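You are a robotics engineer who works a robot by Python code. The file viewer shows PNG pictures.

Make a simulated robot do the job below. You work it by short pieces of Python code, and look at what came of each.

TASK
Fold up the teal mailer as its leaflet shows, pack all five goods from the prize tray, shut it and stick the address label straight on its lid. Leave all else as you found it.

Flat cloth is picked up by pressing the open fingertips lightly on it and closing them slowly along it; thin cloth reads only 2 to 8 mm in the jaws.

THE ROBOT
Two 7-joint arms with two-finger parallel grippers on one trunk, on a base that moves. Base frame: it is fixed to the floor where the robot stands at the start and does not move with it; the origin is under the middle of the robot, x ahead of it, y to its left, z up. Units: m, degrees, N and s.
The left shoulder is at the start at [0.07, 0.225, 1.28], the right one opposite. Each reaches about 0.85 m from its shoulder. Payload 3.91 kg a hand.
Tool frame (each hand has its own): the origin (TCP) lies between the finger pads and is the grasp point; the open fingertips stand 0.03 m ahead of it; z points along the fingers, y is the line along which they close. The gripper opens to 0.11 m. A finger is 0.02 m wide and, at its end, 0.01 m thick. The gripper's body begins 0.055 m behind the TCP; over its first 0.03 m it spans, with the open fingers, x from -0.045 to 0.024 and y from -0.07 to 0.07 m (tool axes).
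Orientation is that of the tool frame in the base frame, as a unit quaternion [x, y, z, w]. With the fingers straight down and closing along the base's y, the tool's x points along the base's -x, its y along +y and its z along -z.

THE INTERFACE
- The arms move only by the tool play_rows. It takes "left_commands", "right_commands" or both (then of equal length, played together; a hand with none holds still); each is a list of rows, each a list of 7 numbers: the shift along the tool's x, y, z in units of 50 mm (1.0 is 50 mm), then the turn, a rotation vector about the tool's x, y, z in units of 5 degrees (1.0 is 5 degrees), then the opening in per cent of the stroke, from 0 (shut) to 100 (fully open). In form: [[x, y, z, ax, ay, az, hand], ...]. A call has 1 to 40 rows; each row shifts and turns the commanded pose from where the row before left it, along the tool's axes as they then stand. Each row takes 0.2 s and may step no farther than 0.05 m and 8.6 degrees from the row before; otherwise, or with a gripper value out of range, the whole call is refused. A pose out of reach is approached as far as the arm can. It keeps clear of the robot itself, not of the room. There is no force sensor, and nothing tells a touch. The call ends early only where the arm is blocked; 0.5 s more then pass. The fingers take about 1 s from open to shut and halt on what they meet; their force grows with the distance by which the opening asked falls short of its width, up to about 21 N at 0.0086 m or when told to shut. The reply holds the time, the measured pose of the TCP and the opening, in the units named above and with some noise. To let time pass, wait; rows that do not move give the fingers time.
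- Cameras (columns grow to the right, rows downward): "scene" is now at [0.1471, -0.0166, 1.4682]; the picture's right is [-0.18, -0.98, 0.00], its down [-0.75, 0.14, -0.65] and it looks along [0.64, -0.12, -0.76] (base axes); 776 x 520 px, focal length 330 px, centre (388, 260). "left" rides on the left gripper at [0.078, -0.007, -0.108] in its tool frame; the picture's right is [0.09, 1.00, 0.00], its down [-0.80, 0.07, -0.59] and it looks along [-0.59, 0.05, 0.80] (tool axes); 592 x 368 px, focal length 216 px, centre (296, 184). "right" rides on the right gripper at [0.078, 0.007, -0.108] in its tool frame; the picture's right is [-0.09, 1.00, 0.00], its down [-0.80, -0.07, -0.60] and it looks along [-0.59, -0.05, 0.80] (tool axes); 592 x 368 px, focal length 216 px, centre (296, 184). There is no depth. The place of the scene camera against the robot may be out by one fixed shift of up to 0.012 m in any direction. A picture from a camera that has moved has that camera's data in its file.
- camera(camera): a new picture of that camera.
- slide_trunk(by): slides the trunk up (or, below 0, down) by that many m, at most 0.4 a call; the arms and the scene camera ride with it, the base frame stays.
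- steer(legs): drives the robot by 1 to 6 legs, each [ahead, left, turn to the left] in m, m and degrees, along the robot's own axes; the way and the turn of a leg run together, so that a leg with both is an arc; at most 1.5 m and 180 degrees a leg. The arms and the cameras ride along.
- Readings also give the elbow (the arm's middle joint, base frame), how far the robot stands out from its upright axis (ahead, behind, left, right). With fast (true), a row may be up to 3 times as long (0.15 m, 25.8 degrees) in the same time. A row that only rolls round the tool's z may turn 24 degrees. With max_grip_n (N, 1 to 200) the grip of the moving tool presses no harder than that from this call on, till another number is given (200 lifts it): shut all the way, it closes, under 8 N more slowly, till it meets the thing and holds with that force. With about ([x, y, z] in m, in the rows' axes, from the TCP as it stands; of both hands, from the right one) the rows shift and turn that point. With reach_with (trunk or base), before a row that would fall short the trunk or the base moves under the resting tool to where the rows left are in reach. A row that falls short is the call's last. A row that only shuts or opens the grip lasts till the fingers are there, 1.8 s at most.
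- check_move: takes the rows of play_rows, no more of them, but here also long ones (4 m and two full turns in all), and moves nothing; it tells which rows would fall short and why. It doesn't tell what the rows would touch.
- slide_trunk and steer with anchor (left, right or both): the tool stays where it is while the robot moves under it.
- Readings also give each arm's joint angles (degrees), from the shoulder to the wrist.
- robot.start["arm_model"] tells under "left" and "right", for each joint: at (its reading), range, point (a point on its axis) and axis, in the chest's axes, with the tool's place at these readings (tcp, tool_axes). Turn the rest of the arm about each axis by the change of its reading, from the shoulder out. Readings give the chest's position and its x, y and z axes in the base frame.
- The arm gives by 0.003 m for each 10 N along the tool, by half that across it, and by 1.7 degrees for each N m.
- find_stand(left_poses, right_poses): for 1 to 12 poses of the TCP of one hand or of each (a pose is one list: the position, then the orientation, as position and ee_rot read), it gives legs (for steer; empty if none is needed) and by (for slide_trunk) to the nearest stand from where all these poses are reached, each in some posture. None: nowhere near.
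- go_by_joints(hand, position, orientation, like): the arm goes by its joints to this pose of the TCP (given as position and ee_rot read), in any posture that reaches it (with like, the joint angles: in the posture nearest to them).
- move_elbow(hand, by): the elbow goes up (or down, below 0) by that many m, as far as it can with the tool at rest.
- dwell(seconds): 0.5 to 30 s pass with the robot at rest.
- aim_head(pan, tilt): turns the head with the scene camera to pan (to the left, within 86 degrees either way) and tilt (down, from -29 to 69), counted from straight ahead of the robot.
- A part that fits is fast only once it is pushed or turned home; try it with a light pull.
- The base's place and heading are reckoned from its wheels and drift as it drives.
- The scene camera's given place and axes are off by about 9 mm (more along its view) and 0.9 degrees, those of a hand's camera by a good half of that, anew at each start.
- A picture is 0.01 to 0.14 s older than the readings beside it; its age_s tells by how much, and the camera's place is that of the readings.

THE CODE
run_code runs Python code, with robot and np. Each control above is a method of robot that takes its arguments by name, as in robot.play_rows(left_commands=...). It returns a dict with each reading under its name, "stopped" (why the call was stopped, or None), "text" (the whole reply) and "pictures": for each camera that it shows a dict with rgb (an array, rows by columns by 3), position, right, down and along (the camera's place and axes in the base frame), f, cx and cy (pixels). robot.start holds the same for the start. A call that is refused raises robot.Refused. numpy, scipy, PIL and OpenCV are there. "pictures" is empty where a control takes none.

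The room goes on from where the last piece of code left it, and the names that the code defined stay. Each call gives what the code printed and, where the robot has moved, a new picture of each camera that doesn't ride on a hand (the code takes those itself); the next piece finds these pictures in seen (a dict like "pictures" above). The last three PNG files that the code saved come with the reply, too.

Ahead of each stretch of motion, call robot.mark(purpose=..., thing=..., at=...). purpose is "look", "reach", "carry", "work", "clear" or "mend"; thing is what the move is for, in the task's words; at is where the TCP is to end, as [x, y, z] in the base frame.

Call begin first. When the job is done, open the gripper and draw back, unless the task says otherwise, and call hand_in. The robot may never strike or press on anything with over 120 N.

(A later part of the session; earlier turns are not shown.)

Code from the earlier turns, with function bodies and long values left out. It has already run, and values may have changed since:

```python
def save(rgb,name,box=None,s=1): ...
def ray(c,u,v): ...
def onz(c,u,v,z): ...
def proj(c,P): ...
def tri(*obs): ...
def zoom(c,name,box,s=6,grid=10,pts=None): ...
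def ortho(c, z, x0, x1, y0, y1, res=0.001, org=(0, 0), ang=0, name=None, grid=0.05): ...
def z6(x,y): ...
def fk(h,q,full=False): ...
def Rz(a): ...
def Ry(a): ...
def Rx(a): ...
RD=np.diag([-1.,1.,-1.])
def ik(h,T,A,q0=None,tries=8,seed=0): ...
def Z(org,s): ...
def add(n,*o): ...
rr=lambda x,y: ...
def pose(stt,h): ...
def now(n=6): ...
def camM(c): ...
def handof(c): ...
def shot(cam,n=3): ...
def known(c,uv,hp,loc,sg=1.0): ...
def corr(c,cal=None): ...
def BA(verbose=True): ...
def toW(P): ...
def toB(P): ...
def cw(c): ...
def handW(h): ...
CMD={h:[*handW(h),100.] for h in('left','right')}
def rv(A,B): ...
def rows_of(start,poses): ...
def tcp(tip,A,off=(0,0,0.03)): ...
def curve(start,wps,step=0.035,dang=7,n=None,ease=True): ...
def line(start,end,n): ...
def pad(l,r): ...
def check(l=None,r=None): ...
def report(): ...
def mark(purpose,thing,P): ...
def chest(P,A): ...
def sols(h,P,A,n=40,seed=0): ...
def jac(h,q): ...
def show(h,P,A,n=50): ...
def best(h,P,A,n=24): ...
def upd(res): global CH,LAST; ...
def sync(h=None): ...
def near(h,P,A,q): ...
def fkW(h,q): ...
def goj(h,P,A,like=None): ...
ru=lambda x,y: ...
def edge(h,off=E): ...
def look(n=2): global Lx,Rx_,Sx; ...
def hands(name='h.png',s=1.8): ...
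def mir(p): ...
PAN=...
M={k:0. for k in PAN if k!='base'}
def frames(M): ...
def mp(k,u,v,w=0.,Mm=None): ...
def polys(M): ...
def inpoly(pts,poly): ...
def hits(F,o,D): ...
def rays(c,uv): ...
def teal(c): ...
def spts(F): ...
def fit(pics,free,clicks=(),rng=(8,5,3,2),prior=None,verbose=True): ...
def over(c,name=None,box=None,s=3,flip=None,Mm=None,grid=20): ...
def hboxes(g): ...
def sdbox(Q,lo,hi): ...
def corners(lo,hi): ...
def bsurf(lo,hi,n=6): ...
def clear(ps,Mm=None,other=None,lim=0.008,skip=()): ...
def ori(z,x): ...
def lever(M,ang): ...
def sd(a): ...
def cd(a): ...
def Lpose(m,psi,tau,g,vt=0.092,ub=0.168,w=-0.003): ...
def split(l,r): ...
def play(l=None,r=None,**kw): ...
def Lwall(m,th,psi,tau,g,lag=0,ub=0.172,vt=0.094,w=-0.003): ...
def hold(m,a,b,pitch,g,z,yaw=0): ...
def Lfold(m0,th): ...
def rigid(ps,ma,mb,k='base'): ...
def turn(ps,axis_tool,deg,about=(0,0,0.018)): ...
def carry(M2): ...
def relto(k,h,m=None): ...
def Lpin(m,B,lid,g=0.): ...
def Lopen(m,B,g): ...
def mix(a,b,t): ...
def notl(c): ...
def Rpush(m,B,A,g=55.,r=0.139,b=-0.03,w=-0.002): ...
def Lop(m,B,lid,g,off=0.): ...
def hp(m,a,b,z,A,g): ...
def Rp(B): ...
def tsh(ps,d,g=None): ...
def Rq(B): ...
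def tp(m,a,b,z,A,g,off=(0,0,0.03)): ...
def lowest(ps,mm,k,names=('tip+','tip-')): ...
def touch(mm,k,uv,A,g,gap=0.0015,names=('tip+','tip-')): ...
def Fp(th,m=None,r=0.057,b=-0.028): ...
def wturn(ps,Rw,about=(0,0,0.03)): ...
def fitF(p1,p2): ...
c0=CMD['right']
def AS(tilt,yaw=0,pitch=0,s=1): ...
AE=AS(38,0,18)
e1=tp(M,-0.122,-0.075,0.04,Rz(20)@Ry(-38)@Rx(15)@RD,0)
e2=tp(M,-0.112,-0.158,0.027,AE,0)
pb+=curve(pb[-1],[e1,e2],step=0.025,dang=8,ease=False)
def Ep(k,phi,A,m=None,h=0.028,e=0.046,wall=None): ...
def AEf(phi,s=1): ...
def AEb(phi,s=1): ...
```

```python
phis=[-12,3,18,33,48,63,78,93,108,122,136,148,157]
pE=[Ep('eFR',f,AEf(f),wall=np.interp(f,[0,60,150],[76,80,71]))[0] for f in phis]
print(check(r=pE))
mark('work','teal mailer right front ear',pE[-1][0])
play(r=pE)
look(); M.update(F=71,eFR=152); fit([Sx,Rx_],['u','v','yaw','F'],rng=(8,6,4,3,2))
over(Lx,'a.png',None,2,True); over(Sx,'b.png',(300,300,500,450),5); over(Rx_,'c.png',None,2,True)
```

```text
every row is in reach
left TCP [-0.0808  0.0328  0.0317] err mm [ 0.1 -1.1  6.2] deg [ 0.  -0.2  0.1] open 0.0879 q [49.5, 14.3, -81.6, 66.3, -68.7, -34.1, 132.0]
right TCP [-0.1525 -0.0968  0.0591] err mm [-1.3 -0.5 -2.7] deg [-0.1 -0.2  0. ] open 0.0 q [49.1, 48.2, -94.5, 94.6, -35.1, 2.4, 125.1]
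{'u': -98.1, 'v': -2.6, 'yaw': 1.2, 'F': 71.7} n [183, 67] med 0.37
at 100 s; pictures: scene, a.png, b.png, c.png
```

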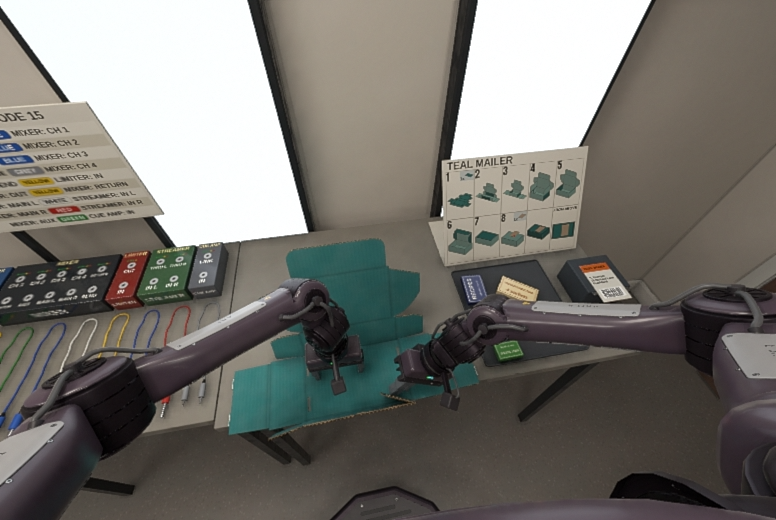

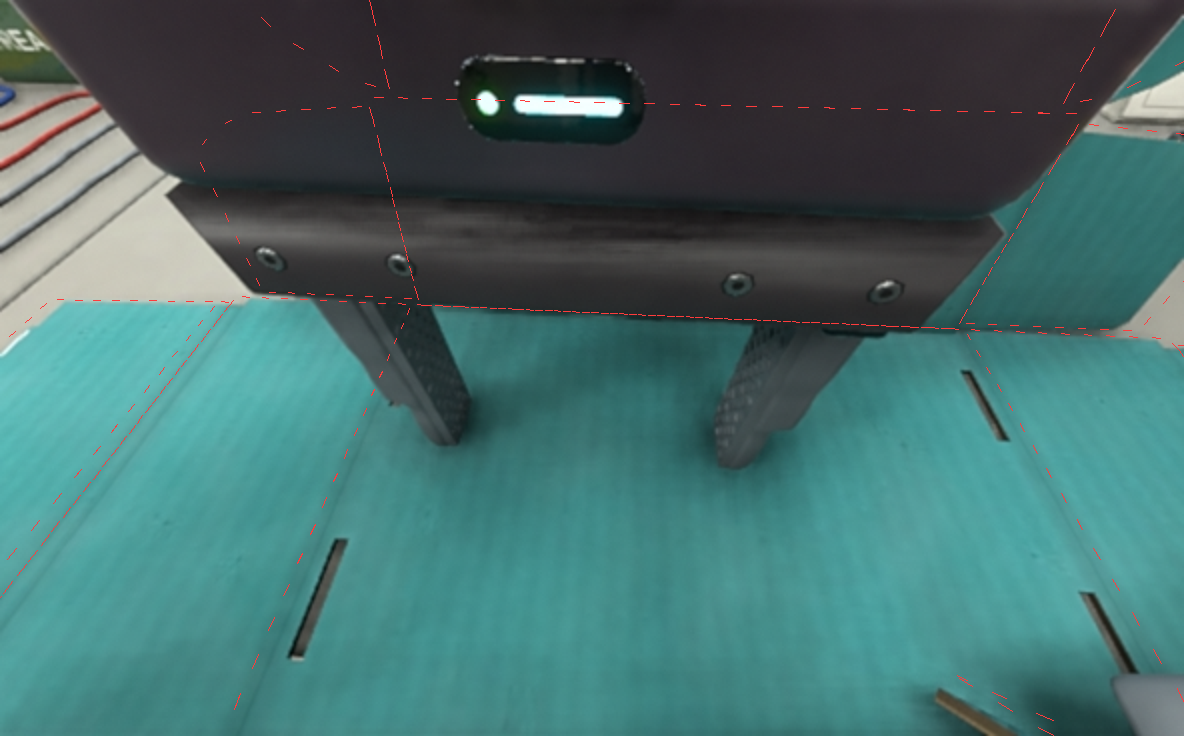

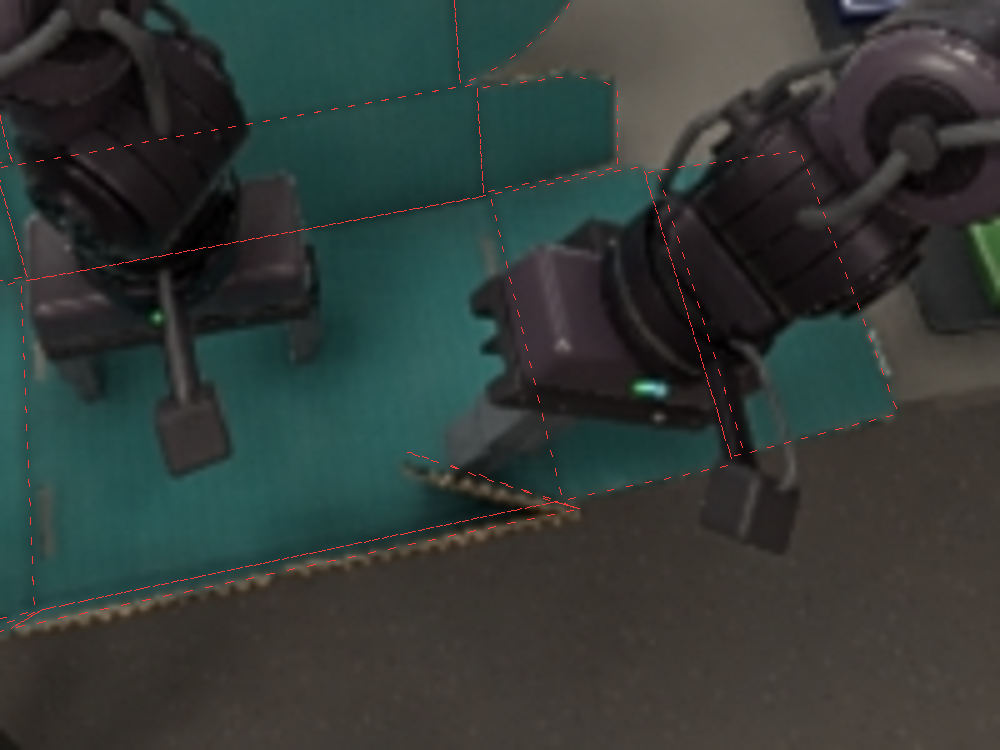

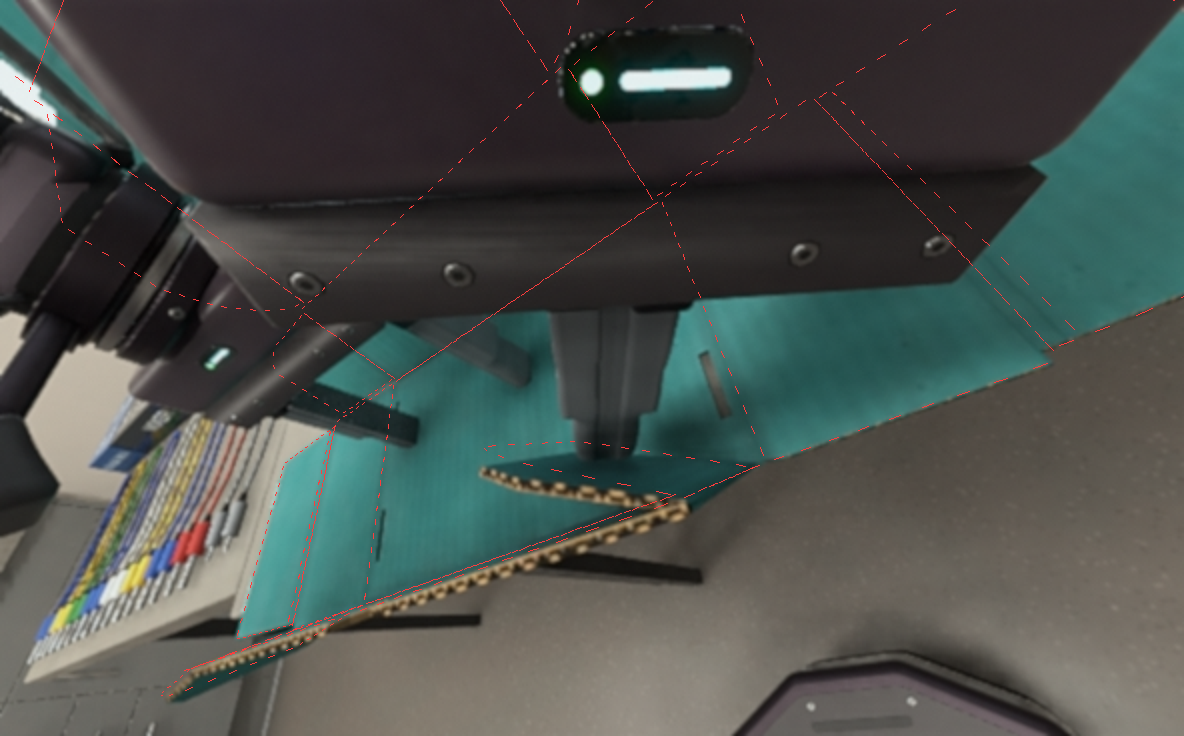

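```python
CMD['right'][0]=CMD['right'][0]+np.array([-0.001,-0.0007,-0.0023])
M.update(F=75.7)
pb=[Ep('eFR',f,AEf(f),wall=np.interp(f,[80,150],[76,71]))[0] for f in(145,128,110,92,76)]
s0=Ep('eBR',-14,AEb(-10),h=0.034)[0]
via=[tp(M,-0.03,-0.165,0.042,AS(44,0,4),0),tp(M,0.045,-0.205,0.04,AS(52,2,0),0),tp(M,0.100,-0.203,0.034,AS(54,4,0),0),s0]
pv=curve(pb[-1],via,step=0.028,ease=False)
mm={**M,'eFR':78,'eBR':-3}
print([c for p2 in pv for c in clear(p2,mm,CMD['left'],lim=0.005)])
phis=[2,18,33,48,63,78,93,108,122,136,148,156]
pE=[Ep('eBR',f,AEb(f),h=0.034,wall=np.interp(f,[0,60,150],[73,76,69]))[0] for f in phis]
print(check(r=pb+pv+pE))
mark('work','teal mailer right back ear',pE[-1][0])
play(r=pb+pv+pE)
look(); M.update(B=69,eFR=78,eBR=153); fit([Sx,Rx_],['u','v','yaw','F','B'],rng=(8,6,4,3,2))
over(Lx,'a.png',None,2,True); over(Sx,'b.png',(300,280,500,450),5); over(Rx_,'c.png',None,2,True)
```

```text
[]
every row is in reach
left TCP [-0.0808  0.0326  0.0317] err mm [ 0.  -1.2  6.2] deg [ 0.  -0.2 -0. ] open 0.0879 q [49.5, 14.3, -81.6, 66.1, -68.5, -34.0, 131.8]
right TCP [-0.0481 -0.0959  0.0644] err mm [-1.4 -2.1 -0.7] deg [ 0.2  0.1 -0. ] open 0.0 q [34.0, 45.9, -76.7, 89.4, -17.7, -7.6, 136.7]
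{'u': -105.0, 'v': -2.9, 'yaw': 1.2, 'F': 74.9, 'B': 61.9} n [269, 3] med 0.28
at 107 s; pictures: scene, a.png, b.png, c.png
```

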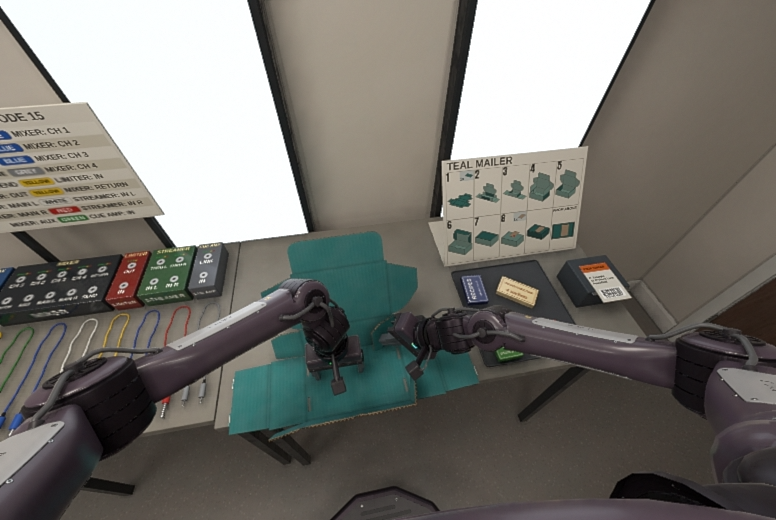

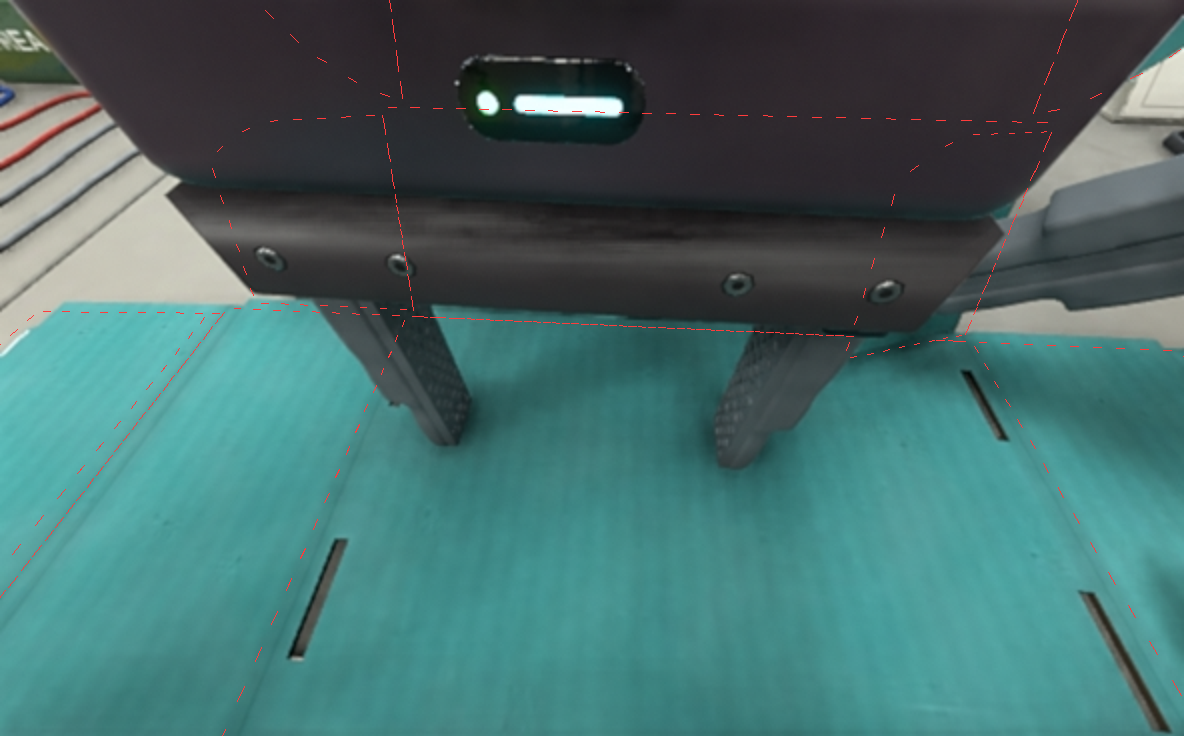

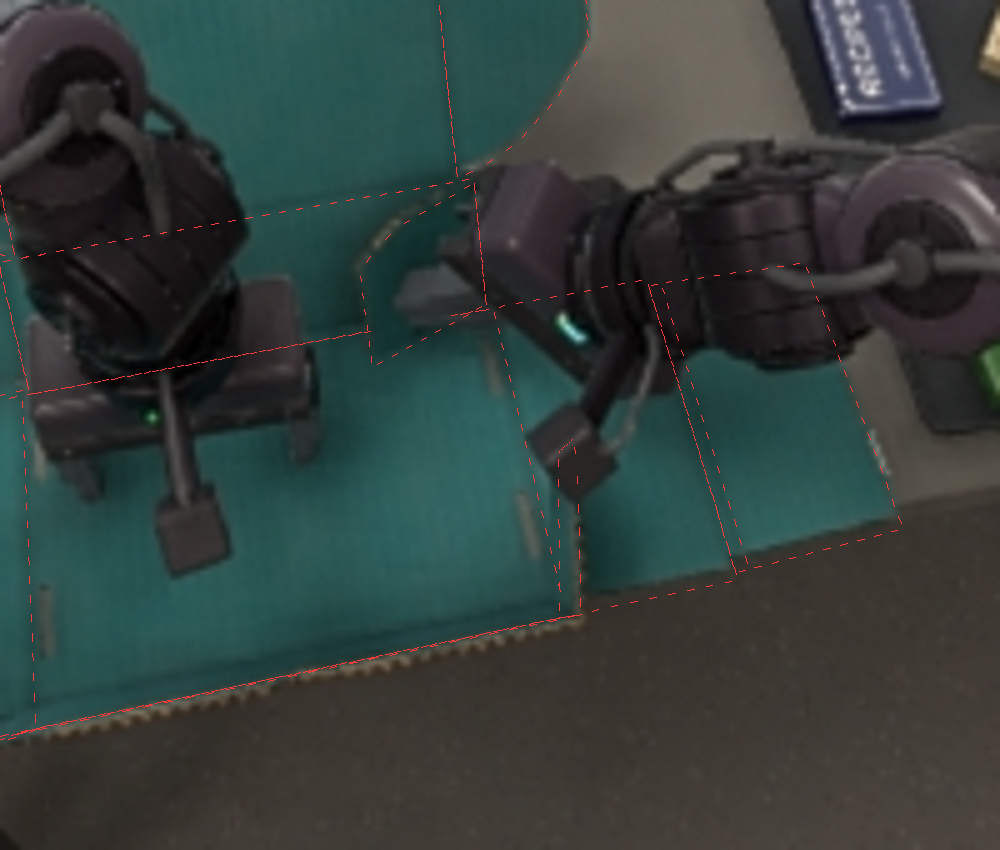

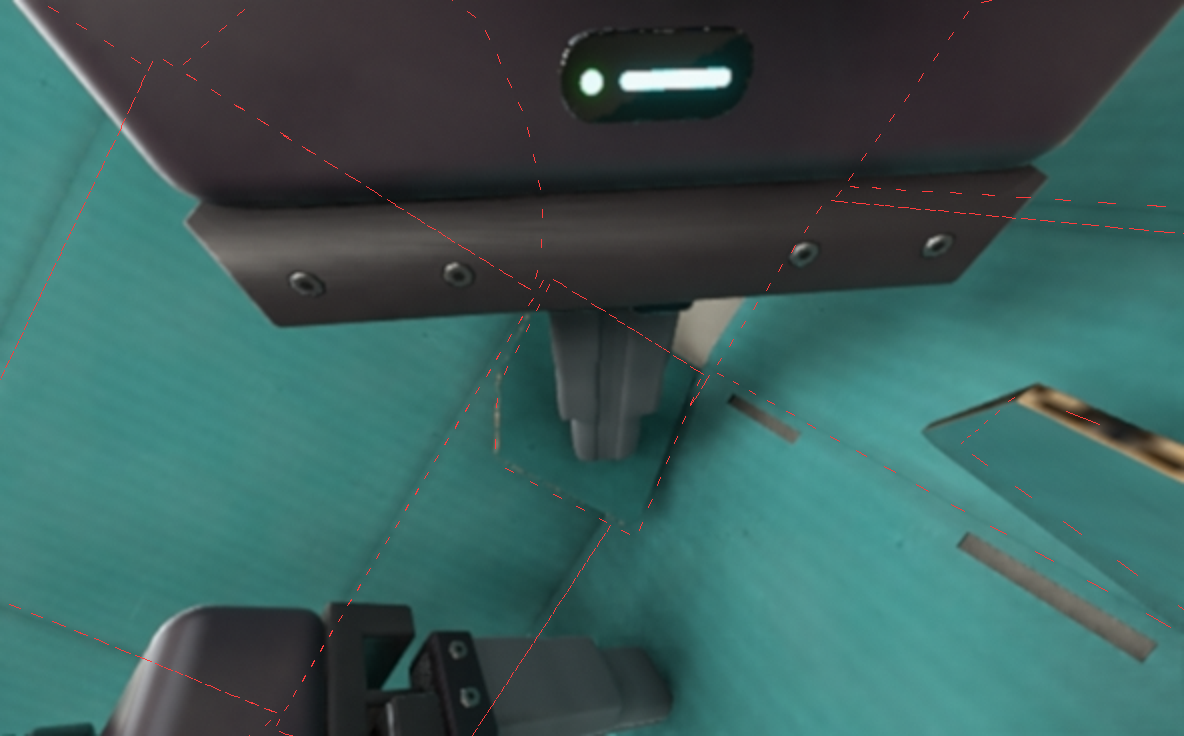

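```python
M.update(u=-97.8,v=-2.4,yaw=1.2,B=73,F=75.5,eFR=78,eBR=76,eBL=-3,eFL=-9)
Md={**M,'u':-127.,'v':0.}
GR=62
Rh=tp(M,0.012,-0.052,-0.0045,RD,GR)
r1=tp(M,0.012,-0.082,0.062,AS(32,-15),10)
r2=tp(M,0.008,-0.070,0.055,AS(12,-4),35)
r3=tp(M,0.012,-0.053,0.022,RD,GR)
pr=curve(CMD['right'],[r1],n=4,ease=False)+[r1]+curve(r1,[r2,r3,Rh],step=0.02,dang=7)
Rh2=(Rh[0]+[-0.031,0.0025,0],RD,GR)
pr+=curve(Rh,[Rh2],n=5)
s0=Ep('eBL',-15,AEb(-10,-1),m=Md,h=0.034)[0]
l1=tp(M,0.018,0.05,0.025,AS(6,0,0,-1),65)
pl=[CMD['left']]*3+curve(CMD['left'],[l1,tp(M,0.0,0.14,0.045,AS(30,0,0,-1),25),tp(Md,0.04,0.205,0.042,AS(50,2,0,-1),0),tp(Md,0.100,0.203,0.034,AS(54,4,0,-1),0),s0],step=0.028,dang=7.5)
pl,pr=pad(pl,pr); print(len(pl))
for i,(a,b) in enumerate(zip(pl,pr)):
    m=mix(M,Md,float(np.clip((Rh[0][0]-b[0][0])/0.031,0,1)) if b[0][2]<0.027 else 0)
    if i<3: m={**m,'eBR':140}
    c=[x for x in clear(a,m,b,lim=0.005)+clear(b,m,lim=0.005) if x[1] not in('base','table')]
    if c: print(i,c)
print(check(l=pl,r=pr))
```

```text
18
0 [('tip+', 'eBR', -1), ('tip-', 'eBR', 4)]
15 [('tip-', 'eBL', 1)]
16 [('fin-', 'eBL', 5)]
every row is in reach
at 107 s; pictures: scene
```

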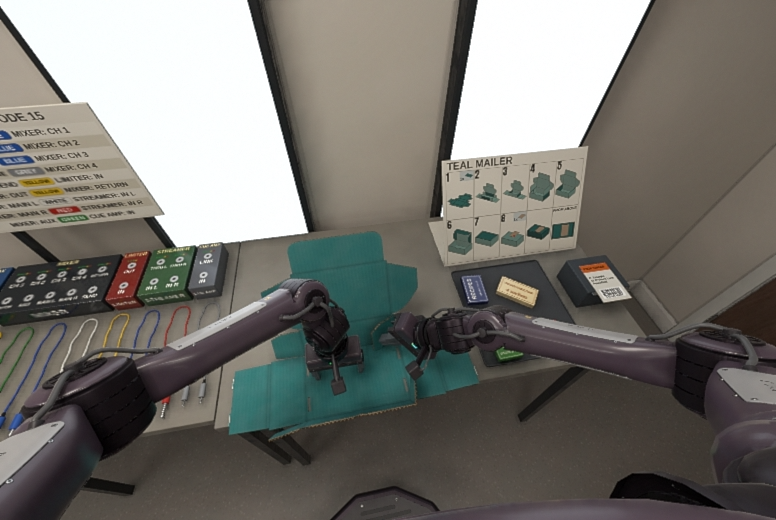

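```python
look()
over(Sx,'s.png',None,2) if False else None
import inspect
print(M)
for i,(a_,b_) in enumerate(zip(pl,pr)):
    print(i,np.round(a_[0],3),a_[2],'|',np.round(b_[0],3),b_[2])
```

```text
{'F': 75.5, 'eFL': -9, 'eFR': 78, 'B': 73, 'eBL': -3, 'eBR': 76, 'lid': -1, 'fL': 0, 'fR': 0, 'tuck': 0, 'sL': 0, 'pL': 0.0, 'iL': 0.0, 'sR': 0, 'pR': 0.0, 'iR': 0.0, 'u': -97.8, 'v': -2.4, 'z': 2.0, 'roll': 0, 'pitch': 0, 'yaw': 1.2}
0 [-0.081  0.034  0.026] 80.0 | [-0.057 -0.095  0.071] 2.5
1 [-0.081  0.034  0.026] 80.0 | [-0.067 -0.097  0.076] 5.0
2 [-0.081  0.034  0.026] 80.0 | [-0.078 -0.098  0.082] 7.500000000000001
3 [-0.081  0.037  0.035] 76.25325641893087 | [-0.088 -0.099  0.087] 10.0
4 [-0.081  0.047  0.051] 68.36782611677398 | [-0.088 -0.099  0.087] 10.0
5 [-0.082  0.064  0.06 ] 58.38682229650986 | [-0.088 -0.098  0.087] 13.612062213769567
6 [-0.088  0.087  0.065] 48.696412636525224 | [-0.089 -0.093  0.087] 20.749820014074434
7 [-0.095  0.114  0.069] 39.00600297654057 | [-0.089 -0.086  0.086] 28.014302678638924
8 [-0.1    0.141  0.071] 29.315593316555933 | [-0.089 -0.078  0.084] 35.48942552419158
9 [-0.1    0.168  0.07 ] 20.46298934482038 | [-0.087 -0.065  0.073] 48.24269007974954
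10 [-0.098  0.201  0.067] 12.283083452006306 | [-0.085 -0.055  0.053] 60.9959546353075
11 [-0.093  0.225  0.063] 4.10317755919224 | [-0.085 -0.054  0.035] 62.0
12 [-0.083  0.229  0.059] 0.0 | [-0.085 -0.054  0.026] 62.0
13 [-0.052  0.229  0.055] 0.0 | [-0.09  -0.054  0.026] 62.0
14 [-0.029  0.229  0.051] 0.0 | [-0.097 -0.053  0.026] 62.0
15 [-0.019  0.213  0.047] 0.0 | [-0.104 -0.053  0.026] 62.0
16 [-0.015  0.191  0.045] 0.0 | [-0.111 -0.052  0.026] 62.0
17 [-0.015  0.179  0.043] 0.0 | [-0.116 -0.052  0.026] 62.0
at 107 s; pictures: none, as the robot has not moved
```

```python
over(Sx,'s.png',(150,150,620,450),3)
hands()
for i,(a_,b_) in enumerate(zip(pl,pr)):
    print(i,np.round(a_[0]+a_[1][:,2]*0.03,3),np.round(a_[1][:,2],2),np.round(a_[1][:,0],2))
print(Md)
print(PAN)
```

```text
0 [-0.081  0.034 -0.004] [ 0.  0. -1.] [-1.  0.  0.]
1 [-0.081  0.034 -0.004] [ 0.  0. -1.] [-1.  0.  0.]
2 [-0.081  0.034 -0.004] [ 0.  0. -1.] [-1.  0.  0.]
3 [-0.081  0.037  0.005] [ 0.   -0.03 -1.  ] [-1.  0. -0.]
4 [-0.081  0.044  0.021] [ 0.   -0.08 -1.  ] [-1.  0. -0.]
5 [-0.082  0.059  0.03 ] [ 0.   -0.17 -0.98] [-1.  0. -0.]
6 [-0.088  0.079  0.036] [ 0.   -0.27 -0.96] [-1.  0. -0.]
7 [-0.095  0.103  0.041] [ 0.   -0.37 -0.93] [-1.  0. -0.]
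8 [-0.1    0.127  0.044] [ 0.   -0.46 -0.89] [-1.  0. -0.]
9 [-0.1    0.152  0.045] [-0.   -0.55 -0.83] [-1.    0.01  0.  ]
10 [-0.098  0.181  0.044] [-0.01 -0.64 -0.76] [-1.    0.02  0.  ]
11 [-0.094  0.203  0.043] [-0.02 -0.73 -0.69] [-1.    0.03  0.  ]
12 [-0.084  0.206  0.04 ] [-0.03 -0.77 -0.63] [-1.    0.04  0.  ]
13 [-0.054  0.205  0.037] [-0.04 -0.79 -0.61] [-1.    0.06  0.  ]
14 [-0.031  0.205  0.034] [-0.06 -0.81 -0.59] [-1.    0.07  0.  ]
15 [-0.021  0.189  0.03 ] [-0.06 -0.81 -0.59] [-1.    0.07  0.  ]
16 [-0.017  0.167  0.027] [-0.06 -0.81 -0.59] [-1.    0.07  0.  ]
17 [-0.016  0.155  0.026] [-0.06 -0.81 -0.59] [-1.    0.07  0.  ]
{'F': 75.5, 'eFL': -9, 'eFR': 78, 'B': 73, 'eBL': -3, 'eBR': 76, 'lid': -1, 'fL': 0, 'fR': 0, 'tuck': 0, 'sL': 0, 'pL': 0.0, 'iL': 0.0, 'sR': 0, 'pR': 0.0, 'iR': 0.0, 'u': -127.0, 'v': 0.0, 'z': 2.0, 'roll': 0, 'pitch': 0, 'yaw': 1.2}
{'base': (None, None, None, [(-0.075, -0.1165), (0.075, -0.1165), (0.075, 0.1165), (-0.075, 0.1165)]), 'F': ('base', (-0.075, 0), (0, 1), [(-0.075, -0.113), (-0.075, 0.113), (-0.1535, 0.113), (-0.1535, -0.113)]), 'eFL': ('F', (0, 0.113), (1, 0), [(-0.079, 0.113), (-0.079, 0.1825), (-0.1345, 0.1825), (-0.142, 0.172), (-0.1475, 0.158), (-0.1505, 0.113)]), 'eFR': ('F', (0, -0.113), (-1, 0), [(-0.079, -0.113), (-0.079, -0.1825), (-0.1345, -0.1825), (-0.142, -0.172), (-0.1475, -0.158), (-0.1505, -0.113)]), 'B': ('base', (0.075, 0), (0, -1), [(0.075, -0.113), (0.075, 0.113), (0.152, 0.113), (0.152, -0.113)]), 'eBL': ('B', (0, 0.113), (1, 0), [(0.078, 0.113), (0.078, 0.1825), (0.1335, 0.1825), (0.141, 0.172), (0.1465, 0.158), (0.1495, 0.113)]), 'eBR': ('B', (0, -0.113), (-1, 0), [(0.078, -0.113), (0.078, -0.1825), (0.1335, -0.1825), (0.141, -0.172), (0.1465, -0.158), (0.1495, -0.113)]), 'lid': ('B', (0.152,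 0), (0, -1), [(0.152, -0.105), (0.152, 0.105), (0.2975, 0.105), (0.2975, -0.105)]), 'fL': ('lid', (0, 0.105), (1, 0), [(0.154, 0.105), (0.157, 0.117), (0.168, 0.136), (0.187, 0.156), (0.215, 0.174), (0.267, 0.174), (0.29, 0.105)]), 'fR': ('lid', (0, -0.105), (-1, 0), [(0.154, -0.105), (0.157, -0.117), (0.168, -0.136), (0.187, -0.156), (0.215, -0.174), (0.267, -0.174), (0.29, -0.105)]), 'tuck': ('lid', (0.2975, 0), (0, -1), [(0.2975, -0.1), (0.2975, 0.1), (0.35, 0.1), (0.363, 0.094), (0.369, 0.081), (0.369, -0.081), (0.363, -0.094), (0.35, -0.1)]), 'sL': ('base', (0, 0.1165), (1, 0), [(-0.075, 0.1165), (0.075, 0.1165), (0.075, 0.196), (-0.075, 0.196)]), 'pL': ('sL', (0, 0.196), (1, 0), [(-0.0715, 0.196), (0.0715, 0.196), (0.0715, 0.2025), (-0.0715, 0.2025)]), 'iL': ('pL', (0, 0.2025), (1, 0), [(-0.0715, 0.2025), (0.0715, 0.2025), (0.068, 0.2775), (-0.068, 0.2775)]), 'sR': ('base', (0, -0.1165), (-1, 0), [(-0.075, -0.1165), (0.075, -0.1165), (0.075, -0.196), (-0.075, -0.196)]), 'pR': ('sR', (0, -0.196), (-1, 0), [(-0.0715, -0.196), (0.0715, -0.196), (0.0715, -0.2025), (-0.0715, -0.2025)]), 'iR': ('pR', (0, -0.2025), (-1, 0), [(-0.0715, -0.2025), (0.0715, -0.2025), (0.068, -0.2775), (-0.068, -0.2775)])}
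at 107 s; pictures: s.png, h.png
```

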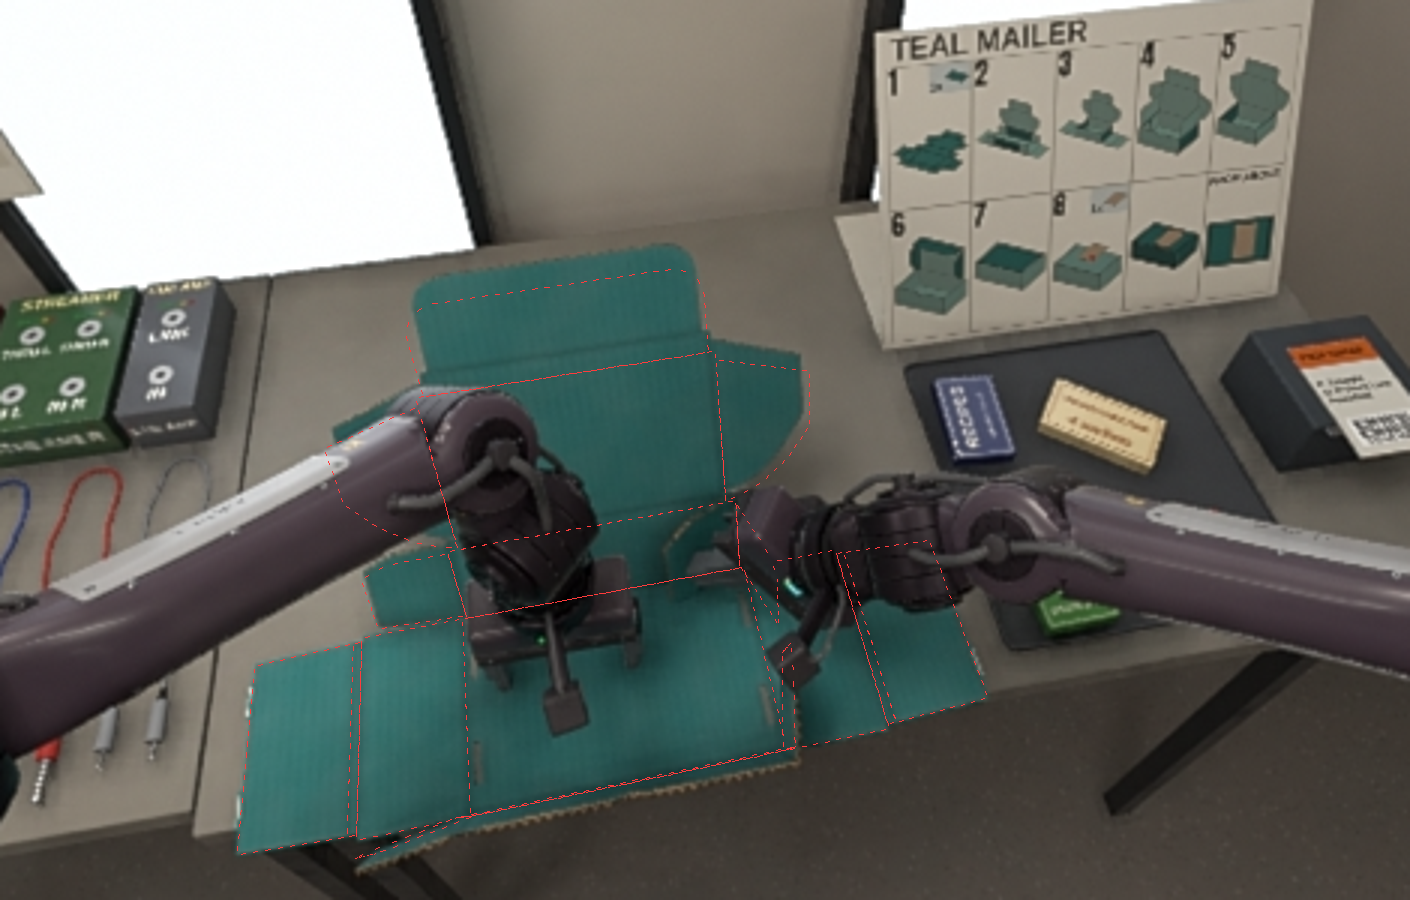

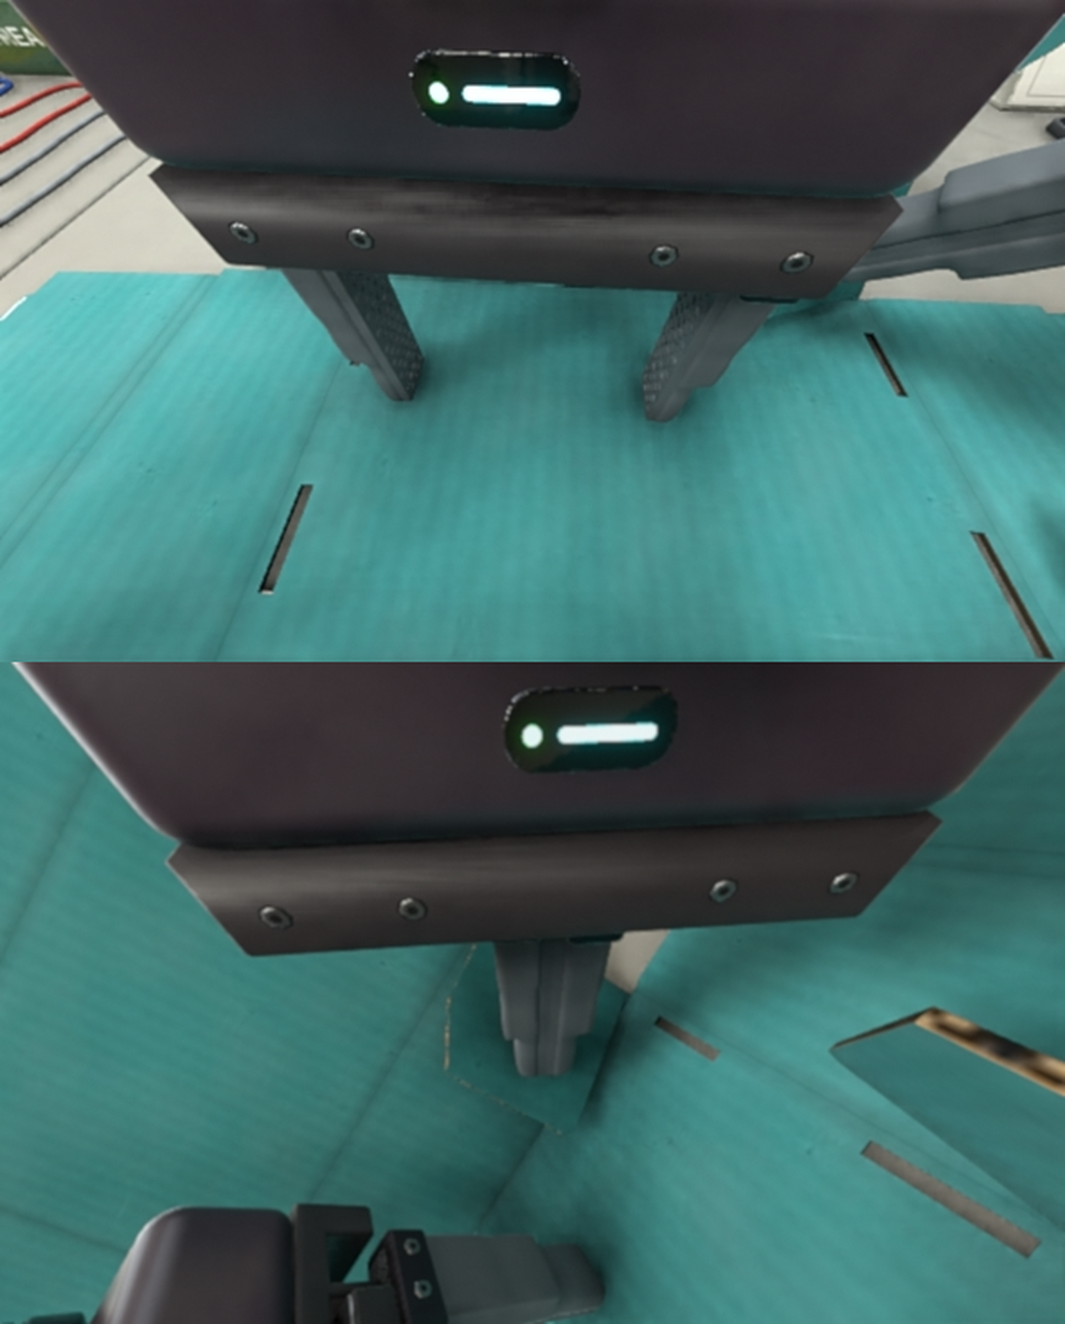

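```python
mark('reach','teal mailer: left back ear',pl[-1][0])
play(l=pl,r=pr)
M.update(Md)
look()
over(Sx,'s.png',(150,150,620,450),3)
hands()
```

```text
left TCP [-0.0126  0.1884  0.0449] err mm [2.1 9.3 1.6] deg [ 0.2 -0.2  0.6] open 0.0 q [53.0, 25.4, -89.0, 27.2, -57.2, 51.8, 85.0]
right TCP [-0.111  -0.0531  0.0337] err mm [ 4.7 -1.4  8.2] deg [-0.  -0.5 -0.2] open 0.0665 q [53.9, 18.3, -92.8, 75.7, -65.7, -29.4, 142.6]
at 111 s; pictures: scene, s.png, h.png
```

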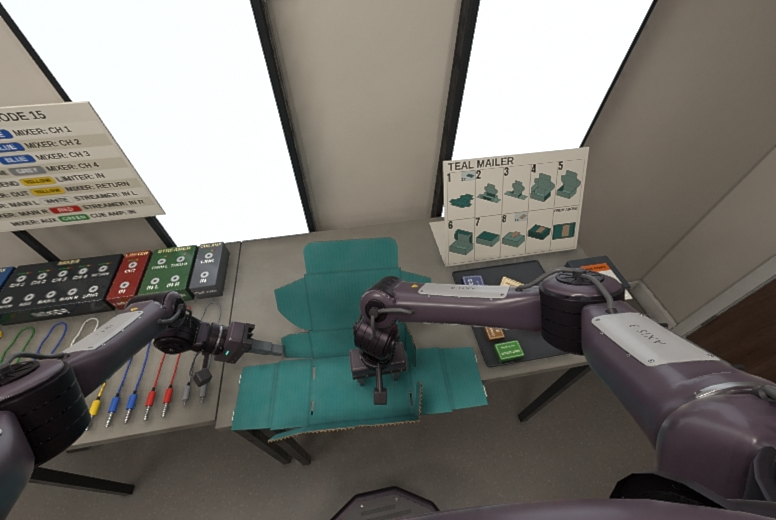

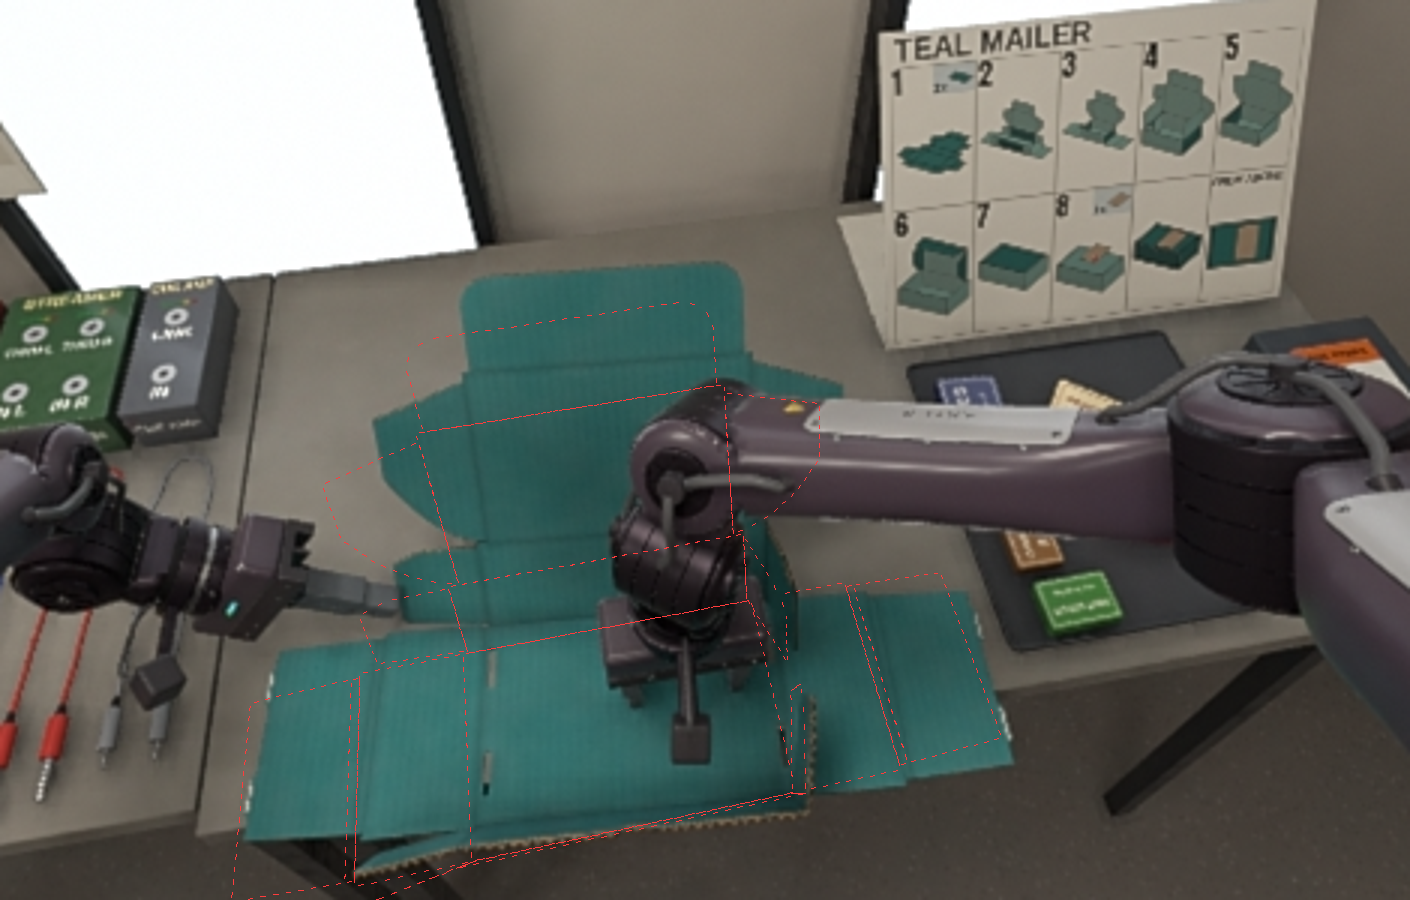

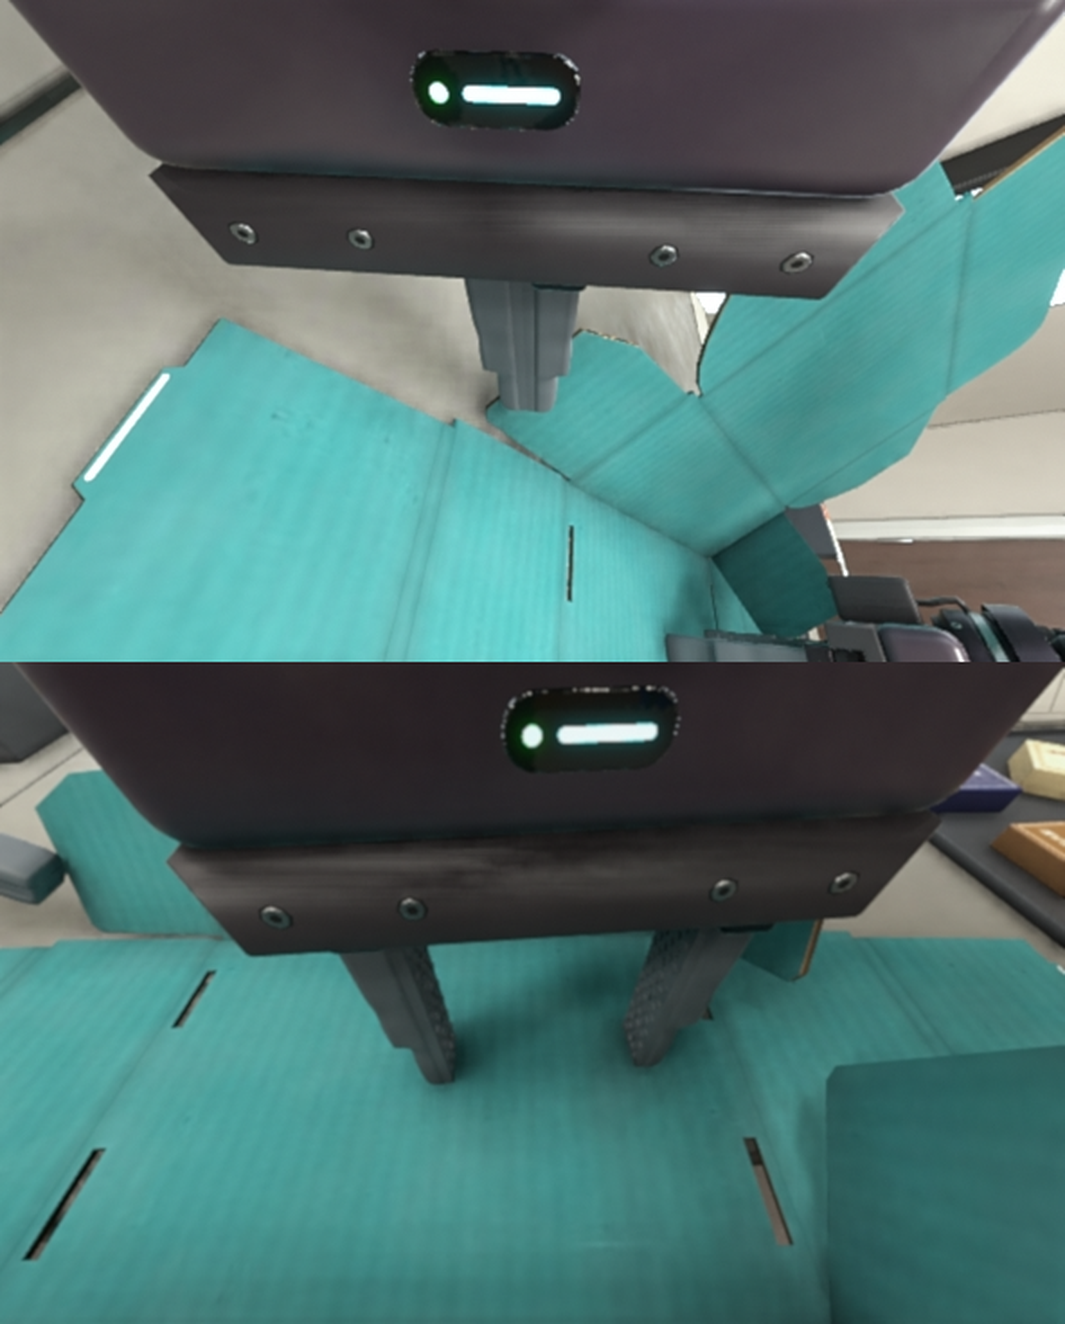

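```python
M.update(u=-118,v=-8,yaw=-5.5)
r_=fit([Sx],['u','v','yaw','B','F'],rng=(12,8,5,3,2))
print(r_ if r_ is not None else '',M)
over(Sx,'s.png',(150,150,620,450),3)
over(Lx,'l.png',None,2,flip=True)
over(Rx_,'r.png',None,2,flip=True)
```

```text
{'u': -127.5, 'v': -9.3, 'yaw': -4.5, 'B': 57.2, 'F': 76.9} n [255] med 0.25
 {'F': np.float64(76.92229263474816), 'eFL': -9, 'eFR': 78, 'B': np.float64(57.2371026413981), 'eBL': -3, 'eBR': 76, 'lid': -1, 'fL': 0, 'fR': 0, 'tuck': 0, 'sL': 0, 'pL': 0.0, 'iL': 0.0, 'sR': 0, 'pR': 0.0, 'iR': 0.0, 'u': np.float64(-127.462752783034), 'v': np.float64(-9.280254052334667), 'z': 2.0, 'roll': 0, 'pitch': 0, 'yaw': np.float64(-4.4689426721846495)}
at 111 s; pictures: s.png, l.png, r.png
```

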